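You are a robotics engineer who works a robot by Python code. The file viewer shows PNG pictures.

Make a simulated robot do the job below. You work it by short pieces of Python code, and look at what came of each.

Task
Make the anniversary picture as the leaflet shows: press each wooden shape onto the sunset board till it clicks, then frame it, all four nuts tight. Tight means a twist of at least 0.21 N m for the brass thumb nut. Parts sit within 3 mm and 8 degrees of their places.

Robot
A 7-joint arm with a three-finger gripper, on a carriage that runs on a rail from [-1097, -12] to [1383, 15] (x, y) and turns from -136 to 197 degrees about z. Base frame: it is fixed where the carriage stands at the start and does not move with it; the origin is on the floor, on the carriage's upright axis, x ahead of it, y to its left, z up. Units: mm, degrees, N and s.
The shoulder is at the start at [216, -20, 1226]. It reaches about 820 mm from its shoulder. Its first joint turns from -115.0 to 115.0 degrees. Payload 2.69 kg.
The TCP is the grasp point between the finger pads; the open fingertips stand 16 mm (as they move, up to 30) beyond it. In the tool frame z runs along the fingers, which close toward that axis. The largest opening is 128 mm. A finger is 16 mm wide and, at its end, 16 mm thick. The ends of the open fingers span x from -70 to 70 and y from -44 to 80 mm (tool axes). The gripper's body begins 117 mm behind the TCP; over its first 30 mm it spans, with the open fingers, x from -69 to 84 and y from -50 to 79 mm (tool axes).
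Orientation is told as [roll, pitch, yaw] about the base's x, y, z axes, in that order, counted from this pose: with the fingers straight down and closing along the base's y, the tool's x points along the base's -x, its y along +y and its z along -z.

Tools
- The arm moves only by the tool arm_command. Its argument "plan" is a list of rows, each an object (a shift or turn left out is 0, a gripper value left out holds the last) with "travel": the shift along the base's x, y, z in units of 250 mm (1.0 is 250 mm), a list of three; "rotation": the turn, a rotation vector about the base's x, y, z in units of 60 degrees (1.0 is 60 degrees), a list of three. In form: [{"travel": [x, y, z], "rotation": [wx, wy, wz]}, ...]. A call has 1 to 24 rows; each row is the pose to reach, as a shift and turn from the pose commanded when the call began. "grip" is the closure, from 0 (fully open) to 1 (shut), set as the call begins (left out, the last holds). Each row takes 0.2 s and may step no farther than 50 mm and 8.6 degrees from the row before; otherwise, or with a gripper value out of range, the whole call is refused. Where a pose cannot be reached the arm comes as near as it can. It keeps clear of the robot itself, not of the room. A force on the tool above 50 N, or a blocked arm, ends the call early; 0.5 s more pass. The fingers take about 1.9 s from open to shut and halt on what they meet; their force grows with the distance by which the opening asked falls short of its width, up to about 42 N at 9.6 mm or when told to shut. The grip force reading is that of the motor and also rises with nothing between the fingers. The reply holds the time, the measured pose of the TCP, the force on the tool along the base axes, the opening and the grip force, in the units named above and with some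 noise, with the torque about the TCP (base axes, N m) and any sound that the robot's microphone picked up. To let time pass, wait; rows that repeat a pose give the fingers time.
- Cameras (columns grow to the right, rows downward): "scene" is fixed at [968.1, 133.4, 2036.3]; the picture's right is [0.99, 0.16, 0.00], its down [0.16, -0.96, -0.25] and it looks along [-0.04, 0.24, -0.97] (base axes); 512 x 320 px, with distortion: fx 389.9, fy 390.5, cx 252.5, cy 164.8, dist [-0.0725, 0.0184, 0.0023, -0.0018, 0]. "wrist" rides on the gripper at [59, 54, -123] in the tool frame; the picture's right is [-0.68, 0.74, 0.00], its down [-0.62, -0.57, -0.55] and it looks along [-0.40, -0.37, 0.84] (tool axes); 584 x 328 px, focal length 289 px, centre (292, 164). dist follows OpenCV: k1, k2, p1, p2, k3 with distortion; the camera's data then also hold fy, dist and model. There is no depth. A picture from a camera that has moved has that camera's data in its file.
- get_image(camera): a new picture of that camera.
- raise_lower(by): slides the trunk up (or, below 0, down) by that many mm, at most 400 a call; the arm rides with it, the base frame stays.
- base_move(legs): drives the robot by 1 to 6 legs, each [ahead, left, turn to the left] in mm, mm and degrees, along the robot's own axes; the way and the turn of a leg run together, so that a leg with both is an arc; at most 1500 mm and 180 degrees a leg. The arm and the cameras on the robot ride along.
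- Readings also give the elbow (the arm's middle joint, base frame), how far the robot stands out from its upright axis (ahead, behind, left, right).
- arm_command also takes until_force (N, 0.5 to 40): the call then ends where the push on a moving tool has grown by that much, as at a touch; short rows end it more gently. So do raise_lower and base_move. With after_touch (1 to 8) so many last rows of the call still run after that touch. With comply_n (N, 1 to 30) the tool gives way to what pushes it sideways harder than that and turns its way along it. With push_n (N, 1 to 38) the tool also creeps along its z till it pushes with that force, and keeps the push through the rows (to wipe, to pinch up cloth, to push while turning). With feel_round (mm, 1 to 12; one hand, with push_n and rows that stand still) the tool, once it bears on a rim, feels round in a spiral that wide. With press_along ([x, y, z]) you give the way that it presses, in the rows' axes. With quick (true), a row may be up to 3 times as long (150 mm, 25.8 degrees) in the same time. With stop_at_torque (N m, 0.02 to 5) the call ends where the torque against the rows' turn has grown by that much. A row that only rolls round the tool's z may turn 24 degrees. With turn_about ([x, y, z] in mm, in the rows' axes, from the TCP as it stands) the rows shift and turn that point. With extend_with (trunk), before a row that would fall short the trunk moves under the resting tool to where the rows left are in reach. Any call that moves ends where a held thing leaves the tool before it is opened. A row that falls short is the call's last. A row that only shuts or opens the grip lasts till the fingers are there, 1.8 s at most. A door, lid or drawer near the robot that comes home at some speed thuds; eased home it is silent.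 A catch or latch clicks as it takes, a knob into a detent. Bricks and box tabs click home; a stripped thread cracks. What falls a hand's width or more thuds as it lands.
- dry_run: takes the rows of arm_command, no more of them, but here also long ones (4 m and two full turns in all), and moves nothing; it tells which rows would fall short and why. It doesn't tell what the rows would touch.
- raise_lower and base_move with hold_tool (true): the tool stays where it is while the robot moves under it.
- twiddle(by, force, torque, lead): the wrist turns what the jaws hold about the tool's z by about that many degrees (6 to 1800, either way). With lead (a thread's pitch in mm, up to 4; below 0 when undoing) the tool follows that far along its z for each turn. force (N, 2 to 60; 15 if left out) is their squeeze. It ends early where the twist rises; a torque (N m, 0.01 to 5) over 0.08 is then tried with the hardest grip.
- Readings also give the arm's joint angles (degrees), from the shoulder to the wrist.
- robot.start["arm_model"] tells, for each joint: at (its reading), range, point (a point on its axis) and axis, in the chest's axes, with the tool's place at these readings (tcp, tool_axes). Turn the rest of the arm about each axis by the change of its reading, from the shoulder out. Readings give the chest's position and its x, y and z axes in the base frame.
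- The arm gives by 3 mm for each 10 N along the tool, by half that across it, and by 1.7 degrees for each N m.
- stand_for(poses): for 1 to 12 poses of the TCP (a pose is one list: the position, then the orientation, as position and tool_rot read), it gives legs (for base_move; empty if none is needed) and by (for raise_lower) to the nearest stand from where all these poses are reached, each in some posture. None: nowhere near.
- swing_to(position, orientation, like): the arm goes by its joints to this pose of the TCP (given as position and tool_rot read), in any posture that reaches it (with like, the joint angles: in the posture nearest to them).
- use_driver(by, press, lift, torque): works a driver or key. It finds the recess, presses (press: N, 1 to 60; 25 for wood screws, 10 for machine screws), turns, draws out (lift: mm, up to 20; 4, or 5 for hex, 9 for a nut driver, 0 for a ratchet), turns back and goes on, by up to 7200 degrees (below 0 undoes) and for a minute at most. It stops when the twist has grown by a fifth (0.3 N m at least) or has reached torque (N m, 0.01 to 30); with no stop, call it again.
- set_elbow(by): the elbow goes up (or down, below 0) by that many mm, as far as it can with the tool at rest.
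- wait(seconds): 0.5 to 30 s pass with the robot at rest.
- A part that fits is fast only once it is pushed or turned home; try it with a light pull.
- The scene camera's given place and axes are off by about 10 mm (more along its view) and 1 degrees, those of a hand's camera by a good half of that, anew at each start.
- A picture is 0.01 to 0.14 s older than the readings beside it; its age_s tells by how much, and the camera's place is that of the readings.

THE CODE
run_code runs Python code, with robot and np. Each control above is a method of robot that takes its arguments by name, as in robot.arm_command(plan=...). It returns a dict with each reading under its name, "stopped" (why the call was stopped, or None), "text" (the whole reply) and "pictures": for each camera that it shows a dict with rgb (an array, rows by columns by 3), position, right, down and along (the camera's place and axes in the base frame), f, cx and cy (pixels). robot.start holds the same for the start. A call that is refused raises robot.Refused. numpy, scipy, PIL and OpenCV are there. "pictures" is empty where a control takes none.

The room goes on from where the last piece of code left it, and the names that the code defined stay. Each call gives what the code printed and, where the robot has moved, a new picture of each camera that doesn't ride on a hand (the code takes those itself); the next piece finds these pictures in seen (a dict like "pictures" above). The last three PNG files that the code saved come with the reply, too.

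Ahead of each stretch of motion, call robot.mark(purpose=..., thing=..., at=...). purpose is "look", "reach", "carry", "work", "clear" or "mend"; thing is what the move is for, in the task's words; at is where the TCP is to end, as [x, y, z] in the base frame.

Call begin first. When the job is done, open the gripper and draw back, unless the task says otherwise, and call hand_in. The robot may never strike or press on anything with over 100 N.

Request:
begin()

```text
The code runs in /workdir/runs/start0.
time: 0.0
position: [561.9, -51.7, 1159.6]
tool_rot: [0.0, -0.1, 0.0]
contact_force: [0.7, 0.0, 0.3]
moment: [-0.03, 0.0, -0.02]
finger_gap: 128.2
gripper_force: 0.1
joint angles: [7.4, -2.3, 17.8, 97.8, -21.4, 76.1, -26.4]
elbow: [336.8, -27.8, 1508.5]
trunk travel left (down, up): [-863.0, 127.0]
robot x, y, heading: [-0.4, -0.5, 0.0]
stands out: [1594.0, 1308.0, 250.0, 218.0]
chest position: [0.2, 0.5, 1245.2]
chest axes: [[1.0, 0.0, 0.0], [0.0, 1.0, 0.0], [0.0, 0.0, 1.0]]
at 0 s; pictures: scene
```

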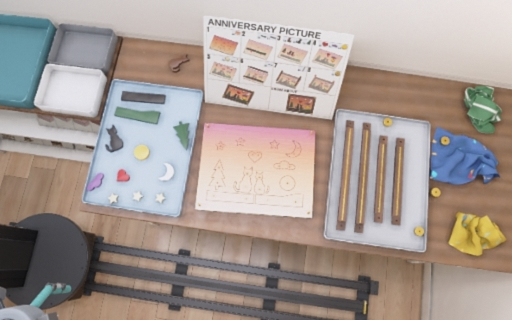

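```python
from PIL import Image
import cv2, pprint
print(robot.start.keys())
for k,v in robot.start.items():
    if k not in('pictures',): print(k, v)
p=robot.start['pictures']
for k,v in p.items():
    print(k,{a:b for a,b in v.items() if a!='rgb'})
im=p['scene']['rgb']
Image.fromarray(im).resize((2048,1280),Image.LANCZOS).save('s0.png')
r=robot.get_image(camera='wrist')
print(r.keys())
w=r['pictures']['wrist']
print({a:b for a,b in w.items() if a!='rgb'})
Image.fromarray(w['rgb']).resize((1168,656),Image.LANCZOS).save('w0.png')
```

```text
dict_keys(['stopped', 'text', 'time', 'position', 'tool_rot', 'contact_force', 'moment', 'finger_gap', 'gripper_force', 'joint angles', 'elbow', 'trunk travel left (down, up)', 'robot x, y, heading', 'stands out', 'chest position', 'chest axes', 'pictures', 'arm_model'])
stopped None
text time: 0.0
position: [561.9, -51.7, 1159.6]
tool_rot: [0.0, -0.1, 0.0]
contact_force: [0.7, 0.0, 0.3]
moment: [-0.03, 0.0, -0.02]
finger_gap: 128.2
gripper_force: 0.1
joint angles: [7.4, -2.3, 17.8, 97.8, -21.4, 76.1, -26.4]
elbow: [336.8, -27.8, 1508.5]
trunk travel left (down, up): [-863.0, 127.0]
robot x, y, heading: [-0.4, -0.5, 0.0]
stands out: [1594.0, 1308.0, 250.0, 218.0]
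chest position: [0.2, 0.5, 1245.2]
chest axes: [[1.0, 0.0, 0.0], [0.0, 1.0, 0.0], [0.0, 0.0, 1.0]]
time 0.0
position [561.9, -51.7, 1159.6]
tool_rot [0.0, -0.1, 0.0]
contact_force [0.7, 0.0, 0.3]
moment [-0.03, 0.0, -0.02]
finger_gap 128.2
gripper_force 0.1
joint angles [7.4, -2.3, 17.8, 97.8, -21.4, 76.1, -26.4]
elbow [336.8, -27.8, 1508.5]
trunk travel left (down, up) [-863.0, 127.0]
robot x, y, heading [-0.4, -0.5, 0.0]
stands out [1594.0, 1308.0, 250.0, 218.0]
chest position [0.2, 0.5, 1245.2]
chest axes [[1.0, 0.0, 0.0], [0.0, 1.0, 0.0], [0.0, 0.0, 1.0]]
arm_model {'at': [7.39, -2.34, 17.77, 97.76, -21.36, 76.05, -26.42], 'range': [[-112.0, 112.0], [-135.0, 135.0], [-18.0, 155.0], [2.0, 147.0], [-164.0, 164.0], [-164.0, 164.0], [-172.0, 172.0]], 'point': [[60.0, 0.0, -100.0], [215.7, -20.2, -20.0], [215.7, -20.2, 0.0], [336.3, -30.9, 262.8], [418.4, -38.1, 262.3], [560.9, -50.7, 194.0], [560.9, -50.7, 124.0]], 'axis': [[0.0, 0.0, -1.0], [0.0, 0.0, -1.0], [0.0881, 0.9961, 0.0], [0.0881, 0.9961, 0.0], [0.8989, -0.0795, -0.431], [0.3852, 0.7755, -0.5002], [-0.0001, 0.0, -1.0]], 'slides': [False, False, False, False, False, False, False], 'tcp': [560.9, -50.7, -86.0], 'tool_axes': [[-1.0, 0.0, 0.0001], [0.0, 1.0, 0.0], [-0.0001, 0.0, -1.0]]}
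scene {'position': array([ 968.1,  133.4, 2036.3]), 'right': array([0.9867, 0.1623, 0.    ]), 'down': array([ 0.1572, -0.956 , -0.2475]), 'along': array([-0.0402,  0.2443, -0.9689]), 'f': 389.9, 'cx': 252.5, 'cy': 164.8, 'fy': 390.5, 'dist': array([-0.0725,  0.0184,  0.0023, -0.0018,  0.    ]), 'model': 'radial', 'age_s': 0.058}
wrist {'position': array([ 501. ,    2. , 1283.3]), 'right': array([ 0.6769,  0.7361, -0.0013]), 'down': array([ 0.6157, -0.5651,  0.5492]), 'along': array([ 0.4035, -0.3725, -0.8357]), 'f': 289.2, 'cx': 292.0, 'cy': 164.0, 'age_s': 0.048}
dict_keys(['stopped', 'text', 'taken', 'pictures'])
{'position': array([ 501. ,    2. , 1283.3]), 'right': array([ 0.6769,  0.7361, -0.0013]), 'down': array([ 0.6157, -0.5651,  0.5492]), 'along': array([ 0.4035, -0.3725, -0.8357]), 'f': 289.2, 'cx': 292.0, 'cy': 164.0, 'age_s': 0.048}
at 0 s; pictures: w0.png
```

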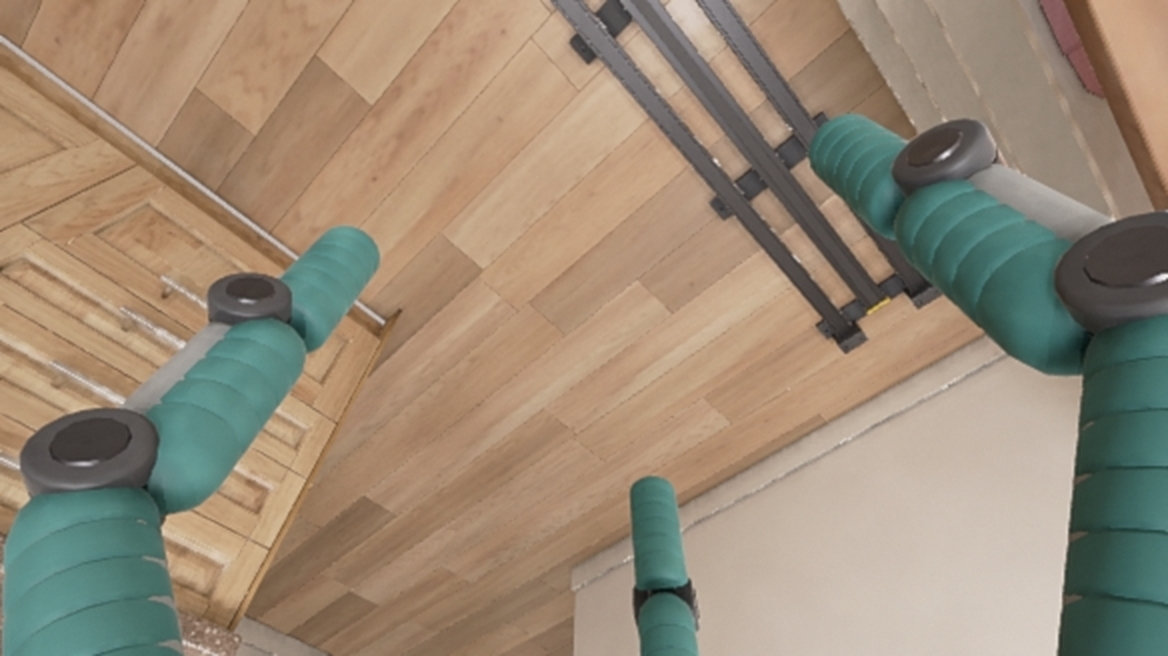

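View /workdir/runs/start0/s0.png

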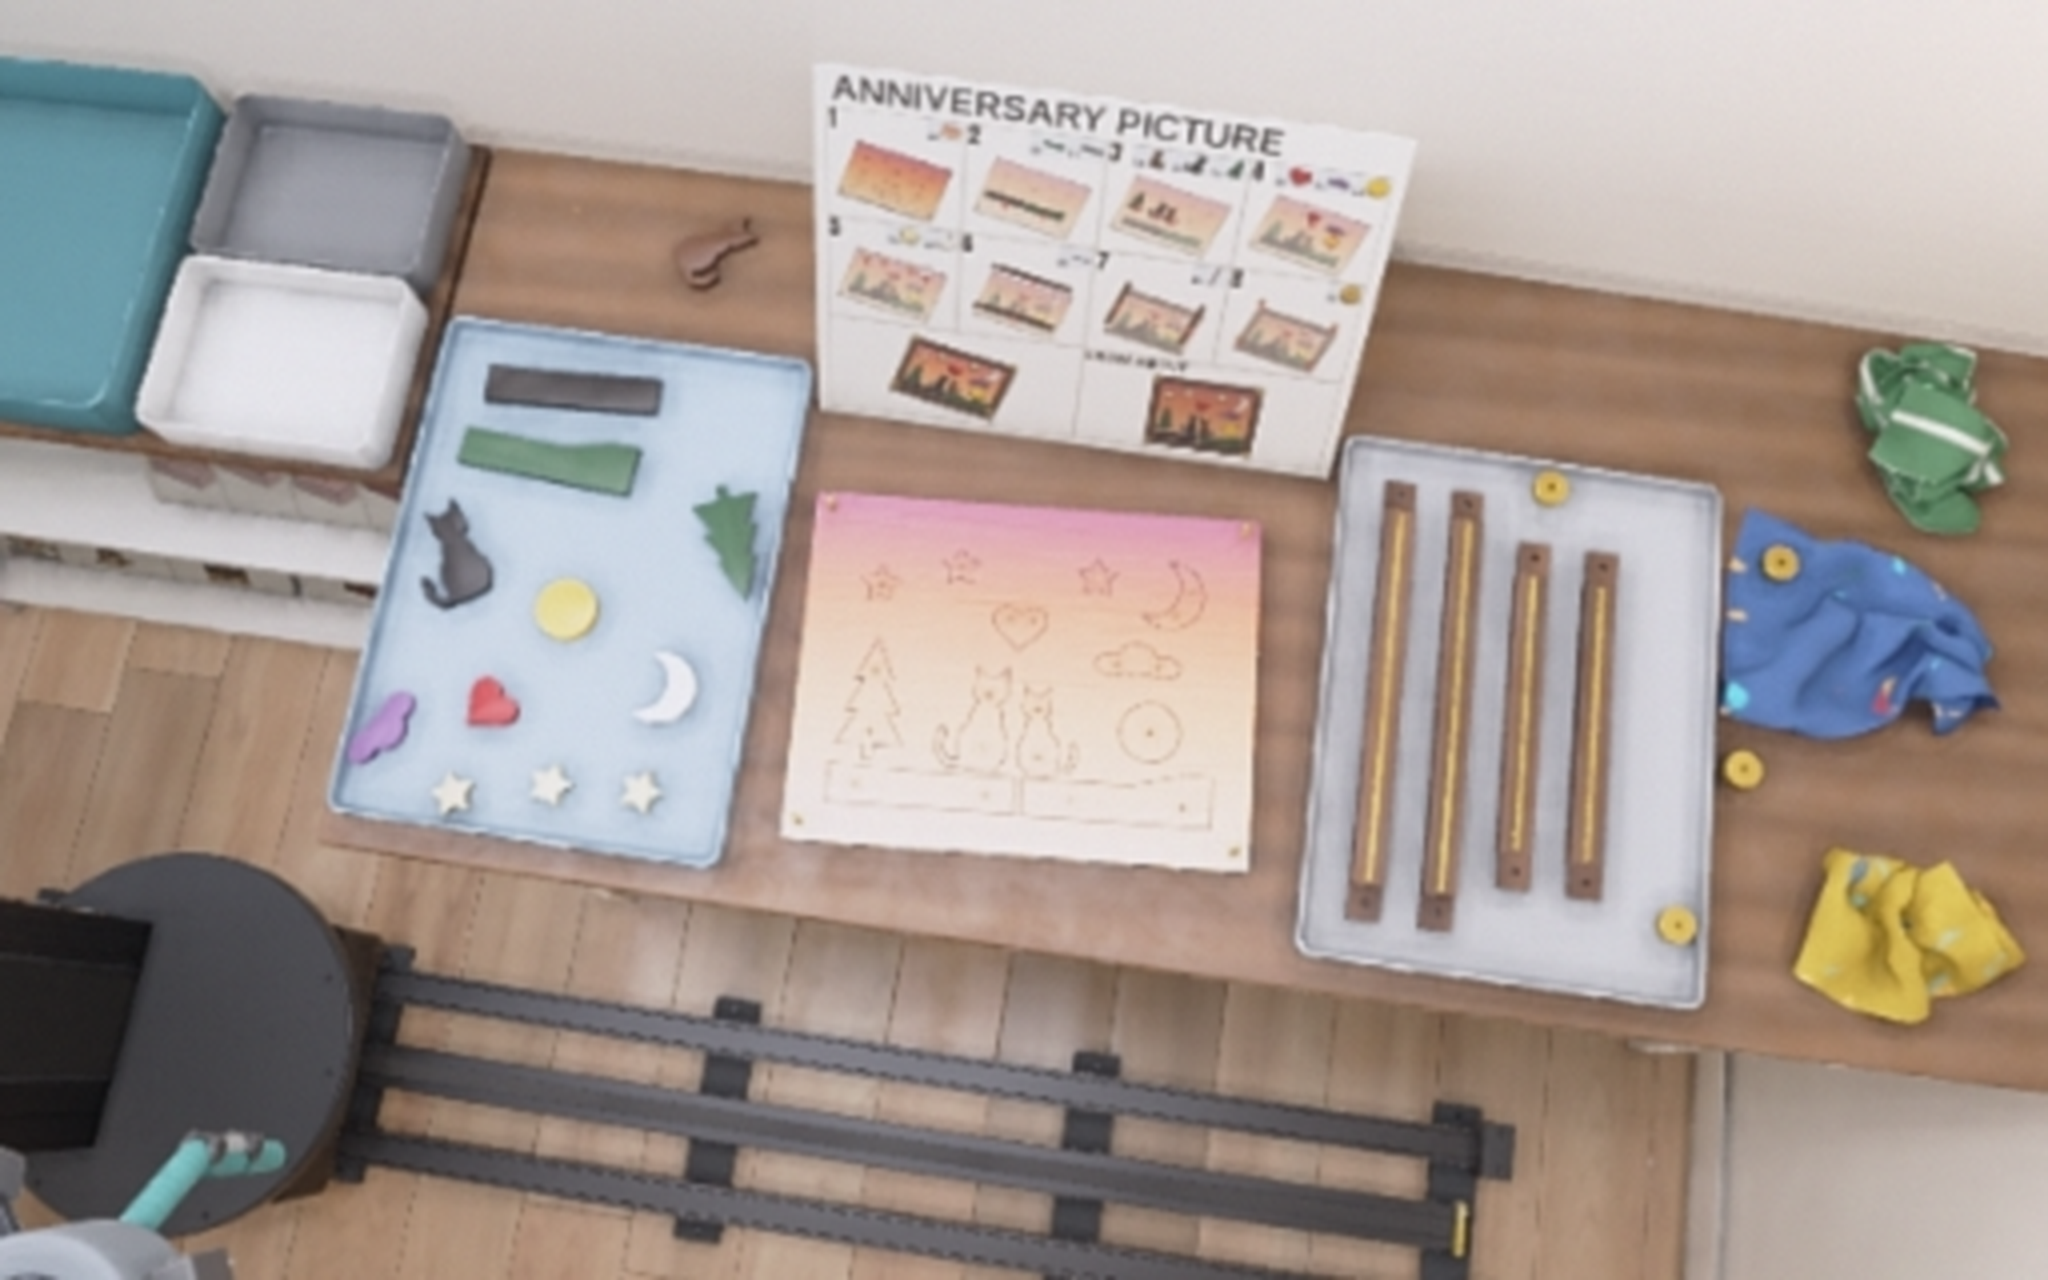

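```python
def avg(cam,n=10):
    a=[]
    for i in range(n):
        r=robot.get_image(camera=cam); P=r['pictures'][cam]; a.append(P['rgb'].astype(np.float32))
    P=dict(P); P['rgb']=np.mean(a,0); P['sd']=np.std(a,0).mean()
    return P
S0=avg('scene',16)
print(S0['sd'])
def crop(P,x0,y0,x1,y1,s,name):
    im=P['rgb'] if isinstance(P,dict) else P
    c=im[y0:y1,x0:x1].astype(np.float32)
    c=cv2.resize(c,None,fx=s,fy=s,interpolation=cv2.INTER_LANCZOS4)
    Image.fromarray(np.clip(c,0,255).astype(np.uint8)).save(name)
crop(S0,195,10,360,125,9,'a.png')
crop(S0,185,115,325,225,10,'b.png')
crop(S0,75,45,215,225,7,'c.png')
```

```text
0.7293425
at 0 s; pictures: a.png, b.png, c.png
```

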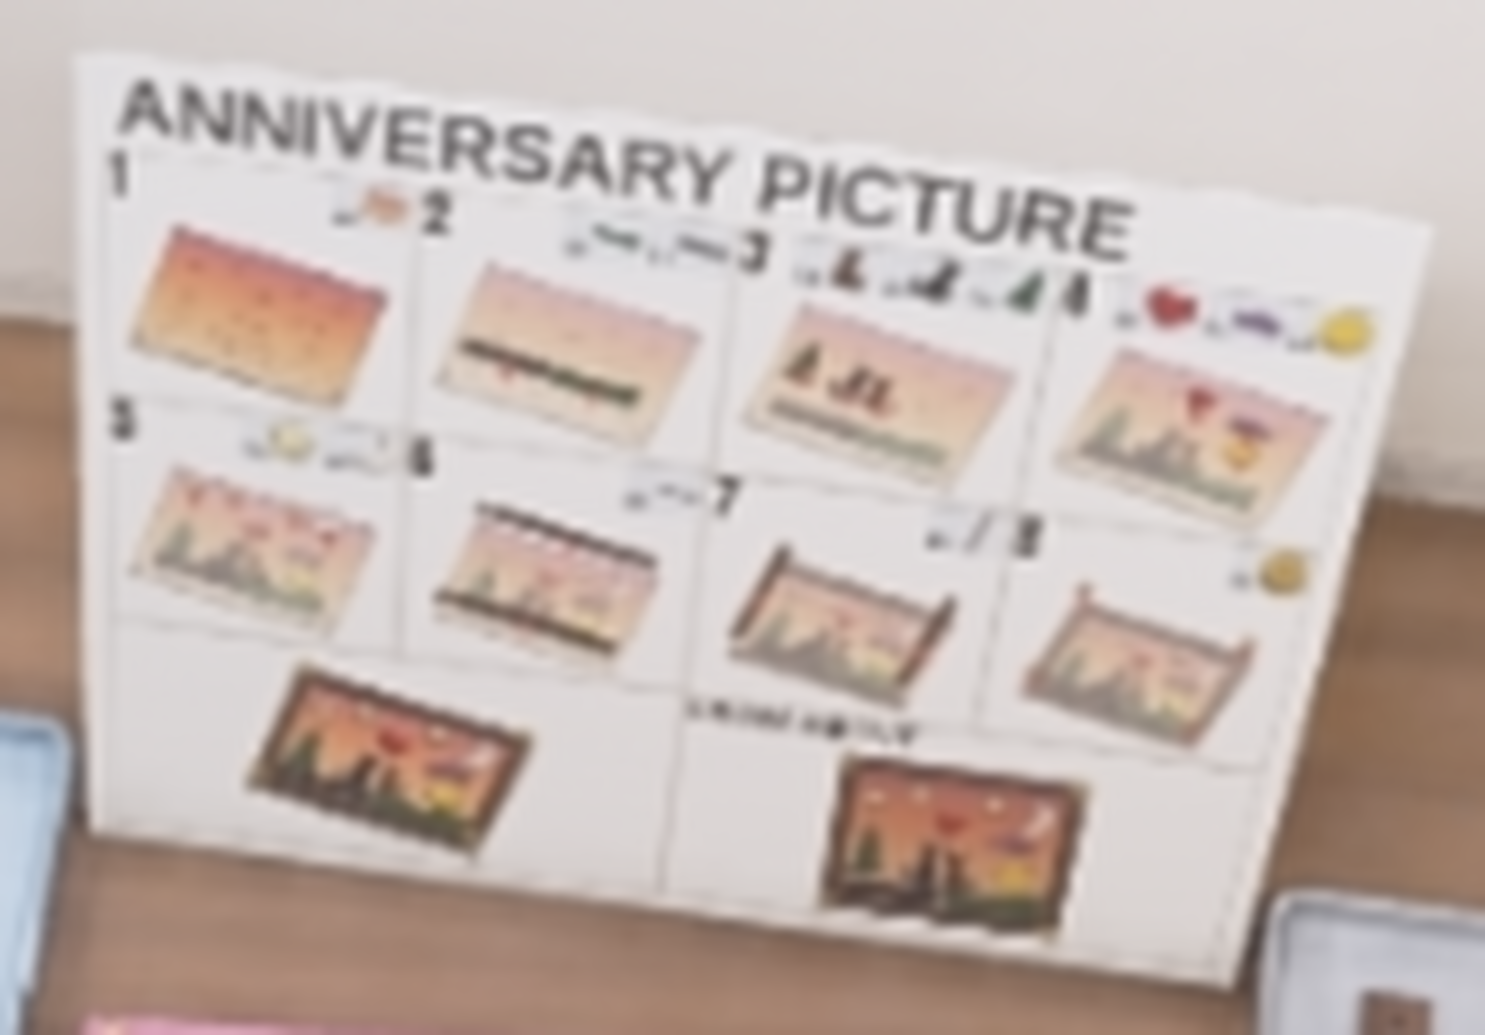

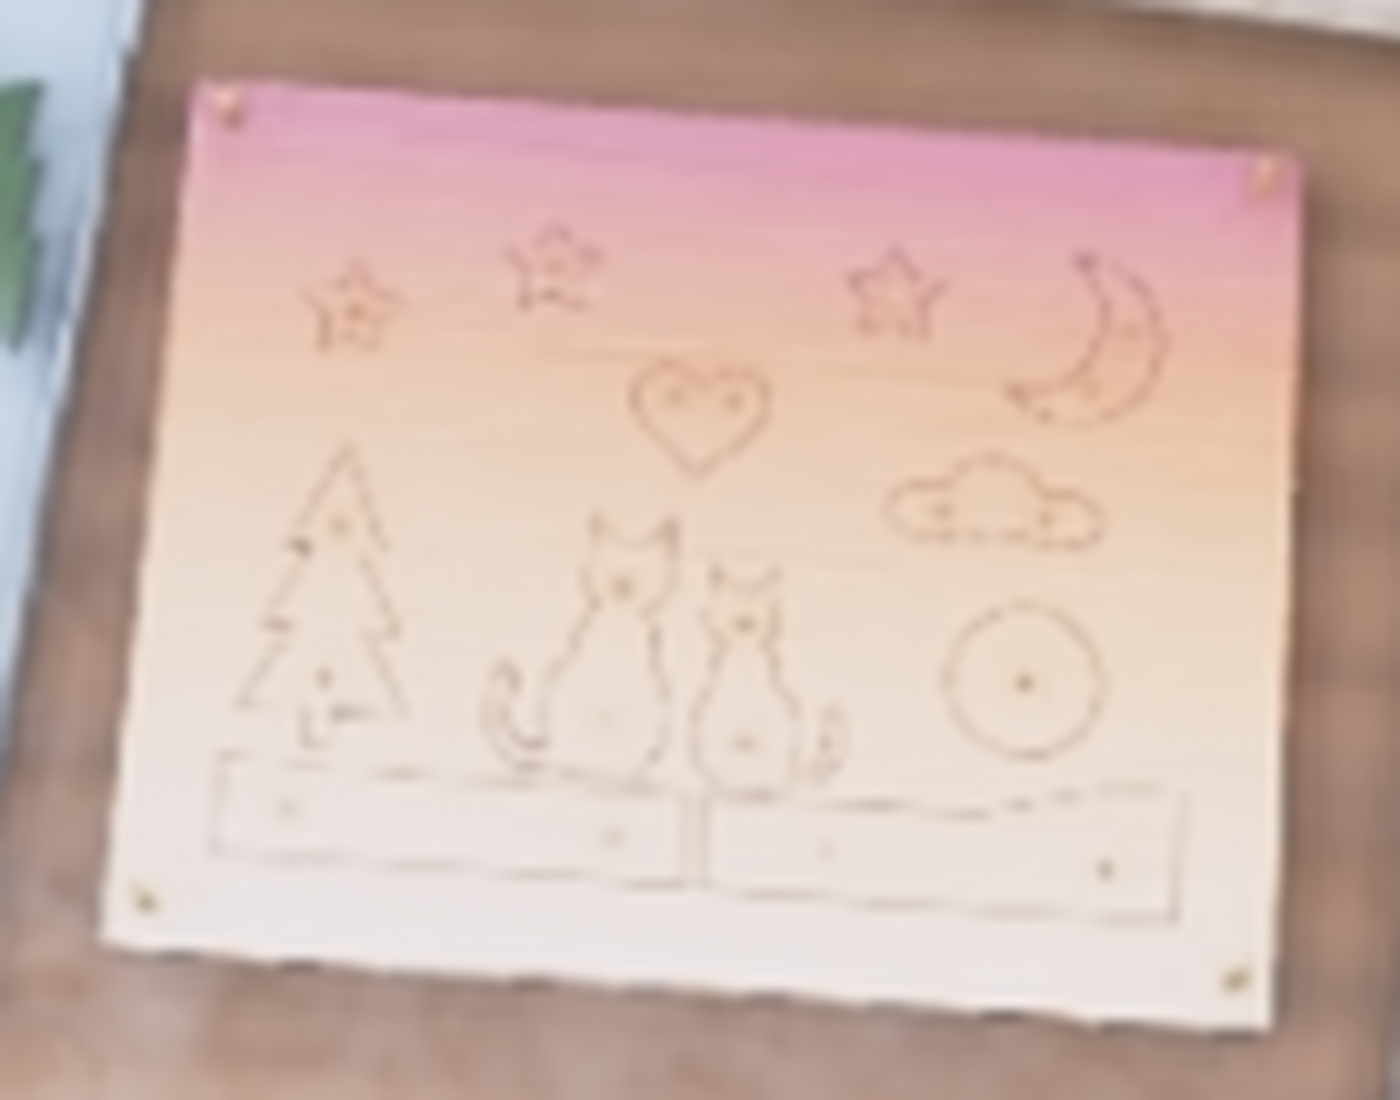

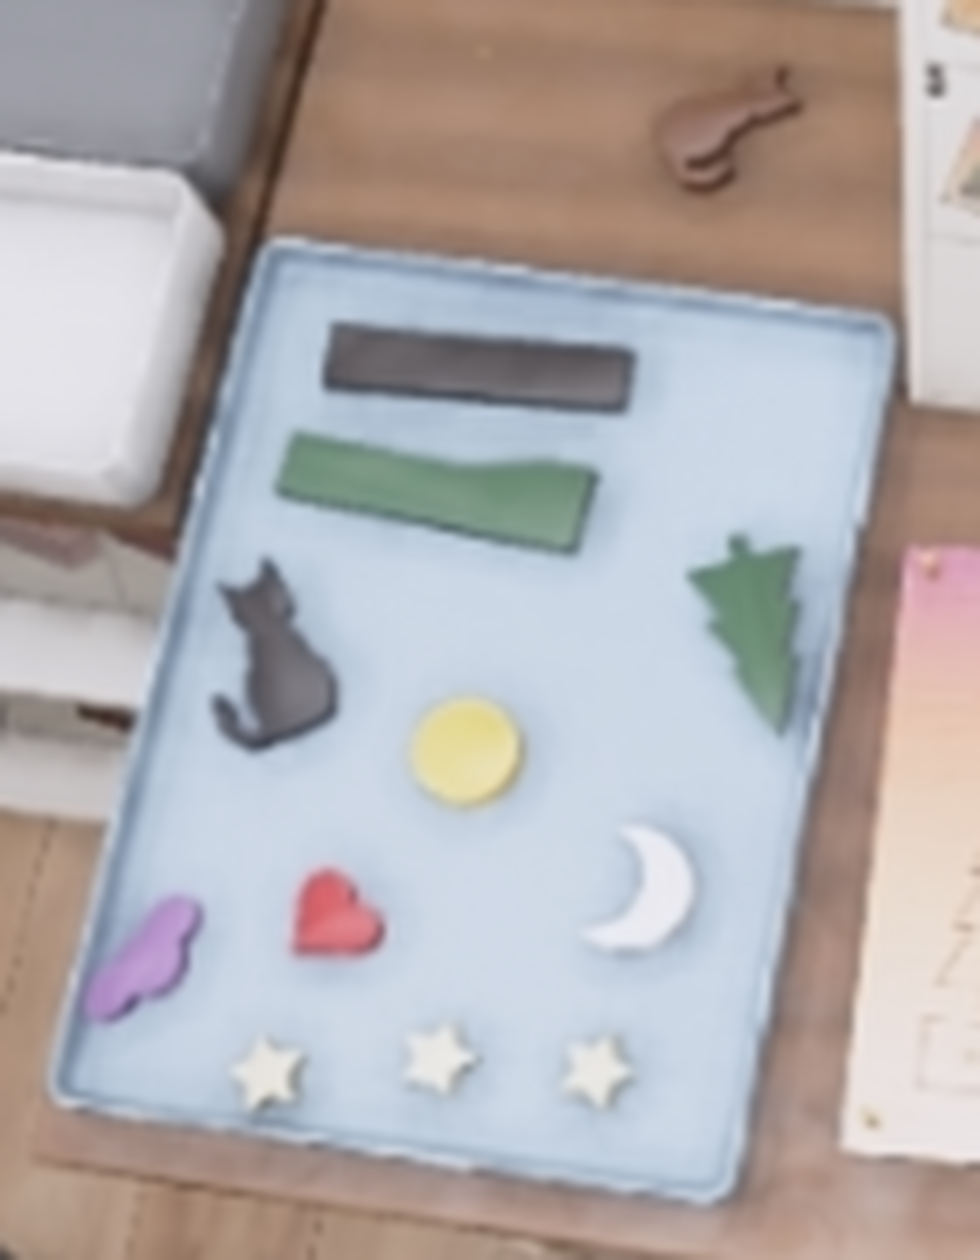

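```python
from scipy.spatial.transform import Rotation as Rot
np.set_printoptions(precision=2,suppress=True,linewidth=160)
def camR(P):
    R=np.stack([P['right'],P['down'],P['along']],1); U,_,V=np.linalg.svd(R); return U@V
def rays(P,uv):
    uv=np.atleast_2d(np.array(uv,float))
    K=np.array([[P['f'],0,P['cx']],[0,P.get('fy',P['f']),P['cy']],[0,0,1]])
    d=P.get('dist',None)
    if d is not None:
        n=cv2.undistortPoints(uv.reshape(-1,1,2),K,np.array(d)).reshape(-1,2)
    else: n=(uv-[P['cx'],P['cy']])/[K[0,0],K[1,1]]
    v=np.c_[n,np.ones(len(n))]@camR(P).T
    return v/np.linalg.norm(v,axis=1,keepdims=True)
def onz(P,uv,z):
    v=rays(P,uv); o=np.array(P['position'],float)
    return o+v*((z-o[2])/v[:,2])[:,None]
def proj(P,X):
    X=np.atleast_2d(np.array(X,float)); c=(X-P['position'])@camR(P)
    x=c[:,0]/c[:,2]; y=c[:,1]/c[:,2]
    d=P.get('dist',None)
    if d is not None:
        k1,k2,p1,p2,k3=d; r2=x*x+y*y; f=1+k1*r2+k2*r2*r2+k3*r2**3
        x,y=x*f+2*p1*x*y+p2*(r2+2*x*x), y*f+p1*(r2+2*y*y)+2*p2*x*y
    return np.c_[x*P['f']+P['cx'],y*P.get('fy',P['f'])+P['cy']]
W0=avg('wrist',4)
crop(W0,480,0,584,130,8,'a.png')
for z in (700,750,800,850,900,950):
    print(z,onz(S0,[(81,209),(300,250),(510,272)],z)[:,:2].ravel(), onz(W0,[(534,0),(583,100),(547,0),(583,72)],z)[:,:2].ravel())
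print(onz(S0,[(100,255),(365,308)],30))
```

```text
700 [ 349.86  217.77 1118.35  205.05 1843.99  242.33] [ 816.35  288.47 1078.08  302.14  831.79  305.26 1013.38  317.91]
750 [ 372.99  214.61 1112.72  202.37 1811.21  238.25] [ 789.32  263.91 1028.61  276.41  803.43  279.27  969.46  290.83]
800 [ 396.12  211.45 1107.1   199.69 1778.44  234.18] [762.29 239.36 979.14 250.68 775.08 253.27 925.54 263.75]
850 [ 419.26  208.3  1101.48  197.01 1745.67  230.1 ] [735.25 214.8  929.68 224.96 746.72 227.28 881.62 236.67]
900 [ 442.39  205.14 1095.86  194.33 1712.9   226.02] [708.22 190.25 880.21 199.23 718.37 201.28 837.7  209.59]
950 [ 465.52  201.98 1090.24  191.65 1680.12  221.95] [681.19 165.69 830.74 173.5  690.01 175.29 793.78 182.51]
[[ 198.62   49.45   30.  ]
 [1549.83   13.39   30.  ]]
at 0 s; pictures: a.png
```

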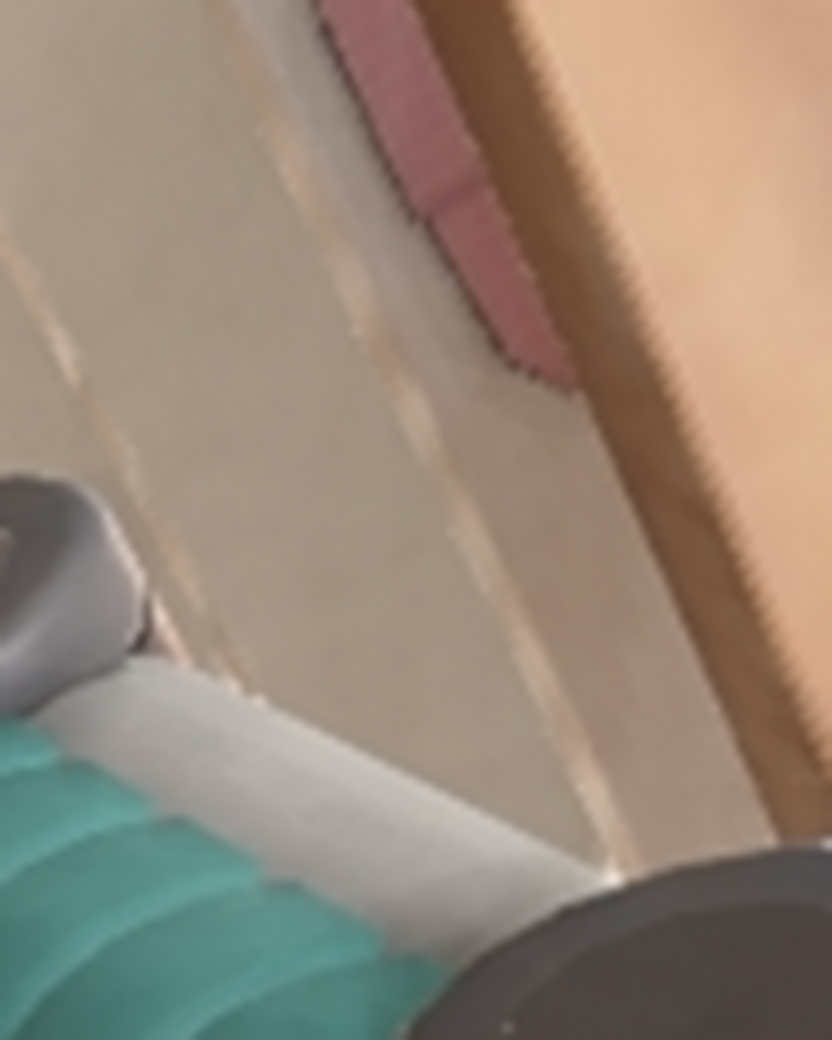

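```python
def ortho(P,x0,x1,y0,y1,z,s,name=None,grid=50,ret=False):
    xs=x0+(np.arange(int((x1-x0)*s))+.0)/s; ys=y1-(np.arange(int((y1-y0)*s))+.0)/s
    X,Y=np.meshgrid(xs,ys); pts=np.c_[X.ravel(),Y.ravel(),np.full(X.size,z)]
    uv=proj(P,pts).astype(np.float32)
    dep=(pts-P['position'])@np.array(P['along']); uv[dep<5]=-100
    o=cv2.remap(P['rgb'].astype(np.float32),uv[:,0].reshape(X.shape),uv[:,1].reshape(X.shape),cv2.INTER_CUBIC)
    o=np.clip(o,0,255).astype(np.uint8)
    raw=o.copy()
    if grid:
        g=o.copy()
        for x in np.arange(np.ceil(x0/grid)*grid,x1,grid):
            c=int(round((x-x0)*s)); cv2.line(g,(c,0),(c,o.shape[0]),(0,0,0),1)
        for y in np.arange(np.ceil(y0/grid)*grid,y1,grid):
            c=int(round((y1-y)*s)); cv2.line(g,(0,c),(o.shape[1],c),(0,0,0),1)
        o=cv2.addWeighted(o,.8,g,.2,0)
        for x in np.arange(np.ceil(x0/grid)*grid,x1,grid):
            c=int(round((x-x0)*s)); cv2.putText(o,'%d'%x,(c+2,12),0,.42,(255,0,0),1,cv2.LINE_AA)
        for y in np.arange(np.ceil(y0/grid)*grid,y1,grid):
            c=int(round((y1-y)*s)); cv2.putText(o,'%d'%y,(2,c-2),0,.42,(255,0,0),1,cv2.LINE_AA)
    if name: Image.fromarray(o).save(name)
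    if ret: return raw,o
ortho(S0,350,1750,150,850,870,1.4,'a.png')
for z in (850,870,890):
    print(z,onz(S0,[(81,209),(150,220),(300,243.5),(400,256),(510,272)],z)[:,:2].ravel(), onz(W0,[(544,0),(583,95)],z)[:,:2].ravel())
import inspect
print([m for m in dir(robot) if not m.startswith('_')])
```

```text
850 [ 419.26  208.3   639.18  211.18 1098.88  215.93 1402.31  226.4  1745.67  230.1 ] [744.08 224.4  920.71 227.14]
870 [ 428.51  207.03  644.72  209.87 1096.67  214.54 1394.99  224.83 1732.56  228.47] [732.86 214.13 901.34 216.75]
890 [ 437.76  205.77  650.27  208.56 1094.47  213.15 1387.67  223.26 1719.45  226.84] [721.64 203.87 881.96 206.36]
['Refused', 'start']
at 0 s; pictures: a.png
```

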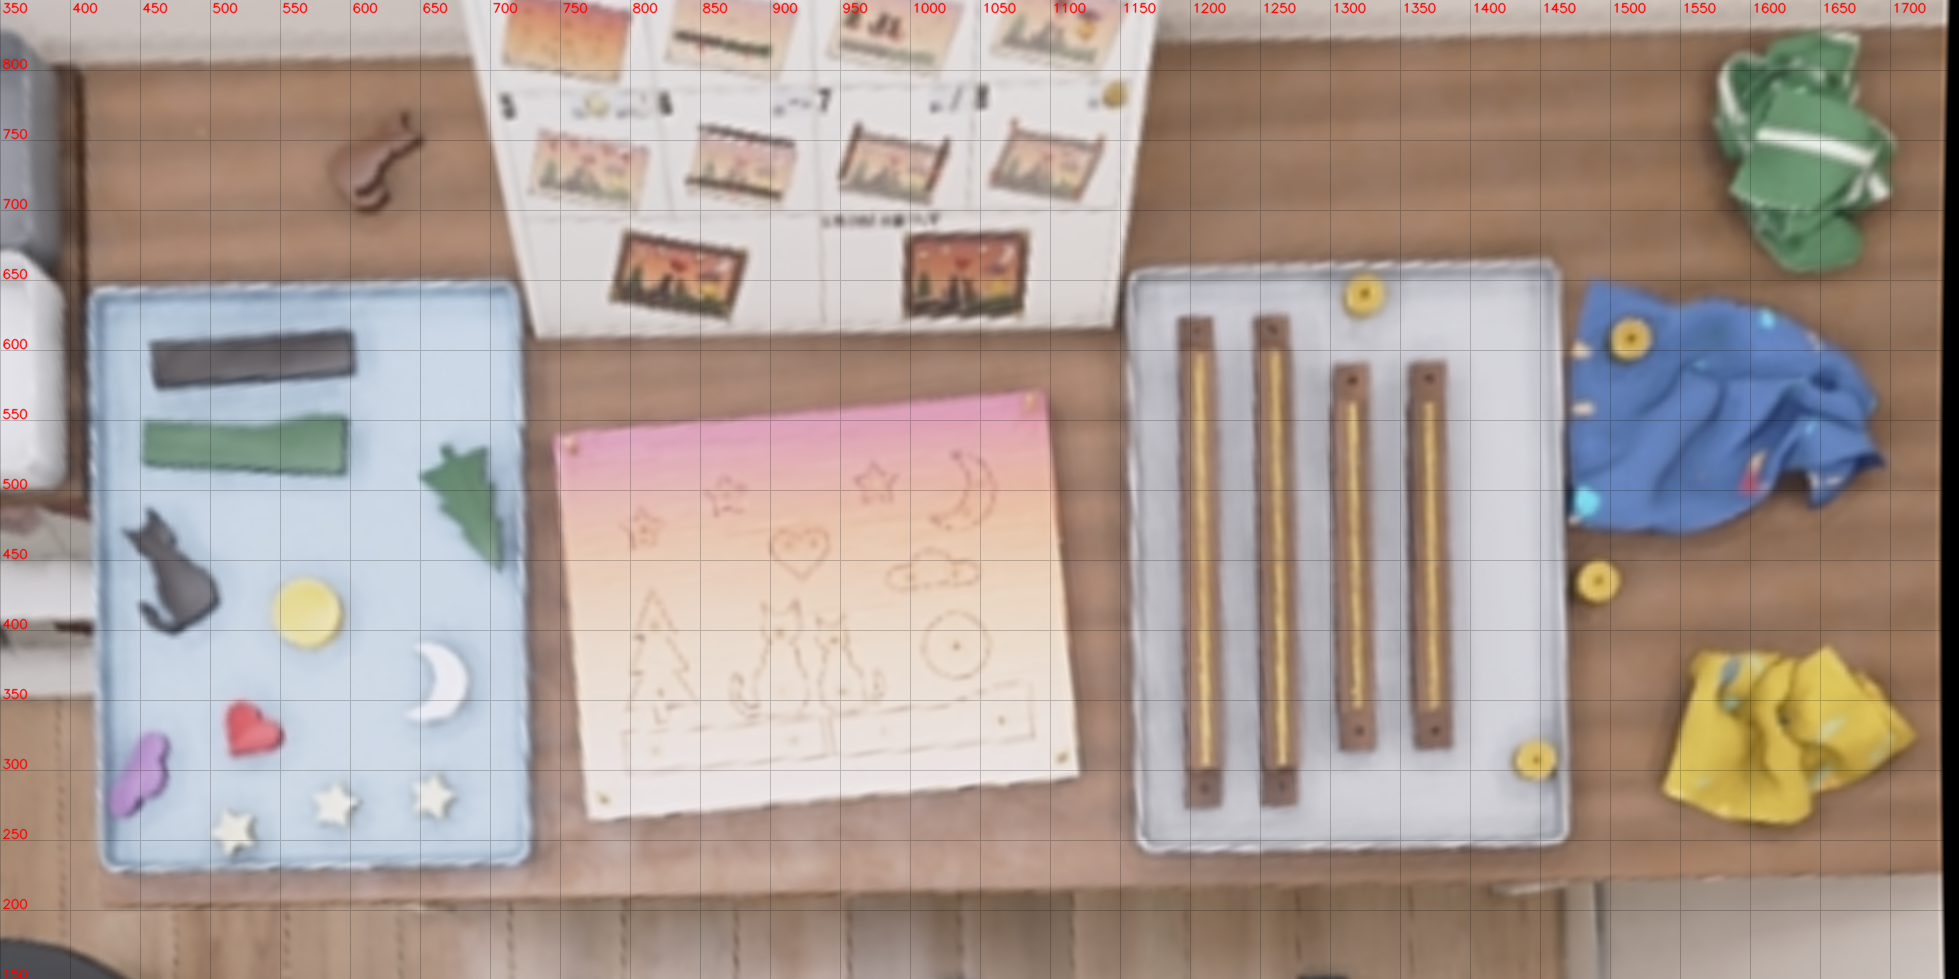

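```python
AM=robot.start['arm_model']
def Rtool(yaw,roll=0,pitch=0):
    return Rot.from_euler('xyz',[roll,pitch,yaw],degrees=True).as_matrix()@np.diag([-1.,1,-1])
def Rof(r): 
    t=r['tool_rot']; return Rtool(t[2],t[0],t[1])
def fk(q,pts=False):
    R=np.eye(3); t=np.zeros(3); PP=[]
    for i in range(7):
        a=np.array(AM['axis'][i]); a=a/np.linalg.norm(a); p=np.array(AM['point'][i])
        PP.append(R@p+t)
        Ri=Rot.from_rotvec(a*np.radians(q[i]-AM['at'][i])).as_matrix()
        t=R@(p-Ri@p)+t; R=R@Ri
    P=R@np.array(AM['tcp'])+t; Rt=R@np.array(AM['tool_axes']).T
    return (P,Rt,np.array(PP)) if pts else (P,Rt)
# leaflet geometry
b=onz(S0,[(205,102),(332.5,119.5)],870); print(b,np.linalg.norm(b[0]-b[1]))
for z in (1000,1050,1100,1150):
    t=onz(S0,[(203.5,16),(354,35)],z); print(z,t,np.linalg.norm(t[0]-t[1]))
for yaw in (0,90,180):
    poses=[[450,295,895,0,0,yaw],[615,735,895,0,0,yaw],[1045,500,900,0,0,yaw],[1015,335,900,0,0,yaw],[530,590,895,0,0,yaw],[655,280,895,0,0,yaw],[870,315,900,0,0,yaw],[615,735,1000,0,0,yaw],[1045,500,1000,0,0,yaw]]
    r=robot.stand_for(poses=poses); print(yaw,r)
```

```text
[[ 734.44  608.98  870.  ]
 [1148.13  616.52  870.  ]] 413.75731322817745
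1000 [[ 699.59  837.19 1000.  ]
 [1164.6   847.89 1000.  ]] 465.13486153838187
1050 [[ 712.55  803.23 1050.  ]
 [1155.12  813.42 1050.  ]] 442.6927665109583
1100 [[ 725.5   769.28 1100.  ]
 [1145.64  778.95 1100.  ]] 420.25067148353463
1150 [[ 738.46  735.32 1150.  ]
 [1136.16  744.47 1150.  ]] 397.80857645611104
0 {'stopped': None, 'text': 'legs: None\nby: None', 'legs': None, 'by': None, 'pictures': {}}
90 {'stopped': None, 'text': 'legs: None\nby: None', 'legs': None, 'by': None, 'pictures': {}}
180 {'stopped': None, 'text': 'legs: None\nby: None', 'legs': None, 'by': None, 'pictures': {}}
at 0 s; pictures: scene
```

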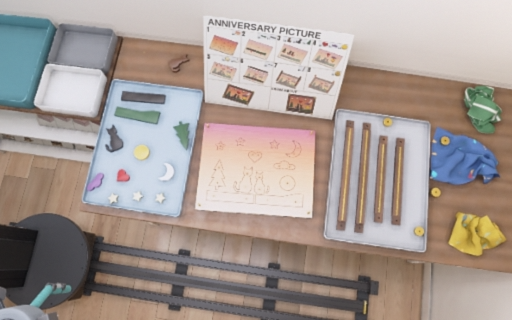

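```python
from scipy.optimize import least_squares, minimize
LO=np.array([a for a,b in AM['range']]); HI=np.array([b for a,b in AM['range']])
AX=np.array([np.array(a)/np.linalg.norm(a) for a in AM['axis']]); PT=np.array(AM['point']); AT=np.array(AM['at'])
def rodr(a,th):
    K=np.array([[0,-a[2],a[1]],[a[2],0,-a[0]],[-a[1],a[0],0]]); return np.eye(3)+np.sin(th)*K+(1-np.cos(th))*K@K
def fk(q,pts=False):
    R=np.eye(3); t=np.zeros(3); PP=[]; AA=[]
    for i in range(7):
        PP.append(R@PT[i]+t); AA.append(R@AX[i])
        Ri=rodr(AX[i],np.radians(q[i]-AT[i])); t=R@(PT[i]-Ri@PT[i])+t; R=R@Ri
    P=R@np.array(AM['tcp'])+t; Rt=R@np.array(AM['tool_axes']).T
    return (P,Rt,np.array(PP),np.array(AA)) if pts else (P,Rt)
def ik(P,R,q0,it=60):
    q=np.array(q0,float)
    for k in range(it):
        p,r,PP,AA=fk(q,True)
        e=np.r_[P-p,200*Rot.from_matrix(R@r.T).as_rotvec()]
        if np.linalg.norm(e)<.2: break
        J=np.vstack([np.cross(AA,p-PP).T,200*AA.T])
        free=np.ones(7,bool)
        for _ in range(3):
            Jf=J*free; dq=np.degrees(Jf.T@np.linalg.solve(Jf@Jf.T+100*np.eye(6),e))
            bad=((q<=LO)&(dq<0))|((q>=HI)&(dq>0))
            if not bad.any(): break
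            free&=~bad
        dq*=min(1,10/max(np.abs(dq).max(),1e-9)); q=np.clip(q+dq,LO,HI)
    return q,np.linalg.norm(e)
for dz in (-100,-200,-280,-350,-450):
    out=[]
    for d in (500,600,650,680,700,720,740,760):
        q,e=ik(np.array([d,0,dz]),Rtool(0),AT,200); out.append(round(e,1))
    print(dz,out,q)
for poses in ([[615,735,895,0,0,90]],[[450,295,895,0,0,90],[1045,500,900,0,0,90],[1015,335,900,0,0,90],[530,590,895,0,0,90],[655,280,895,0,0,90],[870,315,900,0,0,90]],[[530,590,895,0,0,90],[870,315,900,0,0,90],[1015,335,900,0,0,90]],[[655,280,895,0,0,90]],[[870,315,900,0,0,90]],[[615,735,895,0,0,90],[950,370,900,0,0,130]]):
    r=robot.stand_for(poses=poses); print(r['text'])
```

```text
-100 [np.float64(0.0), np.float64(0.1), np.float64(0.1), np.float64(0.0), np.float64(0.1), np.float64(5.9), np.float64(17.6), np.float64(29.1)] [  2.51  -3.29  63.91  15.   -39.65 117.66 -38.78]
-200 [np.float64(0.0), np.float64(0.0), np.float64(0.0), np.float64(0.0), np.float64(0.0), np.float64(0.1), np.float64(2.3), np.float64(14.7)] [ -3.33   4.34  73.8   16.91 -32.91 104.82 -33.98]
-280 [np.float64(0.0), np.float64(0.1), np.float64(0.1), np.float64(0.0), np.float64(0.1), np.float64(0.1), np.float64(0.1), np.float64(11.1)] [ -4.32   5.61  82.15  17.53 -27.97  93.6  -29.31]
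-350 [np.float64(0.0), np.float64(0.0), np.float64(0.0), np.float64(0.0), np.float64(0.0), np.float64(0.0), np.float64(1.5), np.float64(14.3)] [  3.45  -4.5   91.92  12.62 -25.31  86.88 -24.19]
-450 [np.float64(0.0), np.float64(0.0), np.float64(0.0), np.float64(0.0), np.float64(0.0), np.float64(3.5), np.float64(16.0), np.float64(27.9)] [ -1.73   2.28  98.7   21.25 -17.26  64.68 -17.84]
legs: [[589.2, 6.5, 0.0], [0.0, 0.0, 90.0]]
by: 0.0
legs: [[612.3, 6.7, 0.0], [0.0, 0.0, 60.0]]
by: 100.0
legs: [[514.2, 5.7, 0.0], [0.0, 0.0, 60.0]]
by: 0.0
legs: [[139.3, 1.5, 0.0]]
by: 0.0
legs: [[370.0, 4.1, 0.0]]
by: 0.0
legs: [[589.2, 6.5, 0.0], [0.0, 0.0, 90.0]]
by: 0.0
at 0 s; pictures: scene
```

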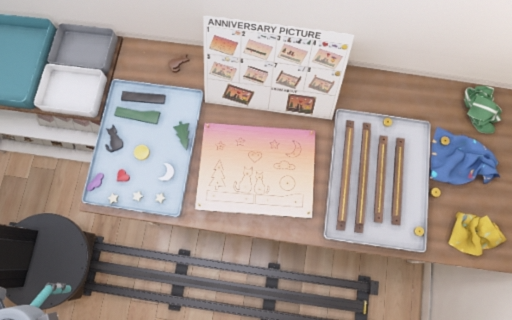

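```python
cat=[615,735,895,0,0,90]
base=[[450,295,895,0,0,90],[1045,500,900,0,0,90],[1015,335,900,0,0,90],[530,590,895,0,0,90],[655,280,895,0,0,90],[870,315,900,0,0,90],[590,275,895,0,0,90],[517,257,895,0,0,90]]
for b in base:
    print(b,robot.stand_for(poses=[cat,b])['text'].replace('\n',' '))
print('all',robot.stand_for(poses=[cat]+base)['text'])
print('nocat',robot.stand_for(poses=base)['text'])
print('cat hi',robot.stand_for(poses=[cat,[615,735,1000,0,0,90]])['text'])
for yaw in (0,45,135,180,-90):
    print(yaw,robot.stand_for(poses=[b[:5]+[yaw] for b in base])['text'].replace('\n',' '),robot.stand_for(poses=[b[:5]+[yaw] for b in [cat]])['text'].replace('\n',' '))
```

```text
[450, 295, 895, 0, 0, 90] legs: [[589.2, 6.5, 0.0], [0.0, 0.0, 90.0]] by: 0.0
[1045, 500, 900, 0, 0, 90] legs: [[612.3, 6.7, 0.0], [0.0, 0.0, 90.0]] by: 0.0
[1015, 335, 900, 0, 0, 90] legs: [[589.2, 6.5, 0.0], [0.0, 0.0, 90.0]] by: 0.0
[530, 590, 895, 0, 0, 90] legs: [[589.2, 6.5, 0.0], [0.0, 0.0, 90.0]] by: 0.0
[655, 280, 895, 0, 0, 90] legs: None by: None
[870, 315, 900, 0, 0, 90] legs: [[589.2, 6.5, 0.0], [0.0, 0.0, 90.0]] by: 0.0
[590, 275, 895, 0, 0, 90] legs: None by: None
[517, 257, 895, 0, 0, 90] legs: None by: None
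all legs: None
by: None
nocat legs: [[670.8, 7.4, 0.0], [0.0, 0.0, 90.0]]
by: 100.0
cat hi legs: [[589.2, 6.5, 0.0], [0.0, 0.0, 90.0]]
by: 0.0
0 legs: [[670.8, 7.4, 0.0], [0.0, 0.0, 90.0]] by: 100.0 legs: [[589.2, 6.5, 0.0], [0.0, 0.0, 90.0]] by: 0.0
45 legs: [[670.8, 7.4, 0.0], [0.0, 0.0, 90.0]] by: 100.0 legs: [[589.2, 6.5, 0.0], [0.0, 0.0, 90.0]] by: 0.0
135 legs: [[670.8, 7.4, 0.0], [0.0, 0.0, 90.0]] by: 100.0 legs: [[589.2, 6.5, 0.0], [0.0, 0.0, 90.0]] by: 0.0
180 legs: [[670.8, 7.4, 0.0], [0.0, 0.0, 90.0]] by: 100.0 legs: [[589.2, 6.5, 0.0], [0.0, 0.0, 90.0]] by: 0.0
-90 legs: [[670.8, 7.4, 0.0], [0.0, 0.0, 90.0]] by: 100.0 legs: [[589.2, 6.5, 0.0], [0.0, 0.0, 90.0]] by: 0.0
at 0 s; pictures: scene
```

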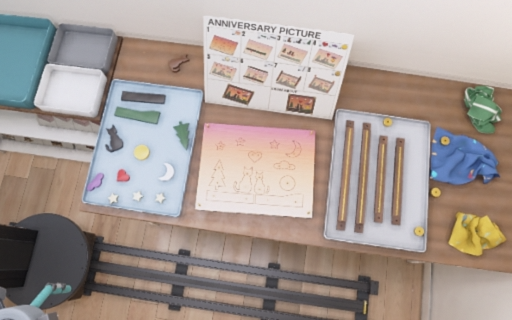

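```python
import pickle,time
LOG=[]; CUR={}
def show(r):
    print('t=%.1f'%r['time'],'pos',r['position'],'rot',r['tool_rot'],'F',r['contact_force'],'M',r['moment'],'gap',r['finger_gap'],'gf',r['gripper_force'],'q',r['joint angles'],'STOP' if r['stopped'] else '',r['stopped'] or '')
    known=('time','position','tool_rot','contact_force','moment','finger_gap','gripper_force','joint angles','elbow','trunk travel','robot x','stands out','chest')
    for l in r['text'].split('\n'):
        if not l.startswith(known): print('   >>',l)
def upd(r):
    CUR.clear(); CUR.update({k:v for k,v in r.items() if k!='pictures'}); return r
def snap(tag,n=4):
    a=[];pp=[]
    for i in range(n):
        P=robot.get_image(camera='wrist')['pictures']['wrist']; a.append(P['rgb'].astype(np.float32)); pp.append(np.r_[P['position'],P['right'],P['down'],P['along']])
    P=dict(P); P['rgb']=np.mean(a,0); m=np.mean(pp,0); P['psd']=np.std(pp,0)
    P['position'],P['right'],P['down'],P['along']=m[:3],m[3:6],m[6:9],m[9:]
    P['tag']=tag; P['read']=dict(CUR); LOG.append(P); print('snap',len(LOG)-1,tag,P['position'],P['psd'][:3]); return P
def big(P,name,s=3):
    crop(P,0,0,P['rgb'].shape[1],P['rgb'].shape[0],s,name)
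upd(robot.start); snap('start')
robot.mark(purpose='reach',thing='ground strip (wooden shape)',at=[720,570,1160])
r=upd(robot.base_move(legs=[[668,7.4,0],[0,0,90]])); show(r); print(r['robot x, y, heading'],r['chest position'],r['chest axes'],r['pictures'].keys())
P=snap('stand'); big(P,'a.png')
```

```text
snap 0 start [ 501.     2.  1283.3] [0. 0. 0.]
t=7.4 pos [714.4, 568.3, 1160.4] rot [-0.1, 0.0, 90.6] F [-0.4, -0.1, -0.3] M [0.03, -0.01, 0.01] gap 128.2 gf 0.0 q [7.3, -2.3, 17.8, 97.8, -21.5, 76.1, -26.3]  
[671.6, 5.2, 90.9] [669.5, 7.0, 1246.2] [[-0.0126, 0.9999, 0.0001], [-0.9999, -0.0126, -0.0002], [-0.0002, -0.0001, 1.0]] dict_keys([])
snap 1 stand [ 661.   507.  1283.7] [0. 0. 0.]
at 7 s; pictures: scene, a.png
```

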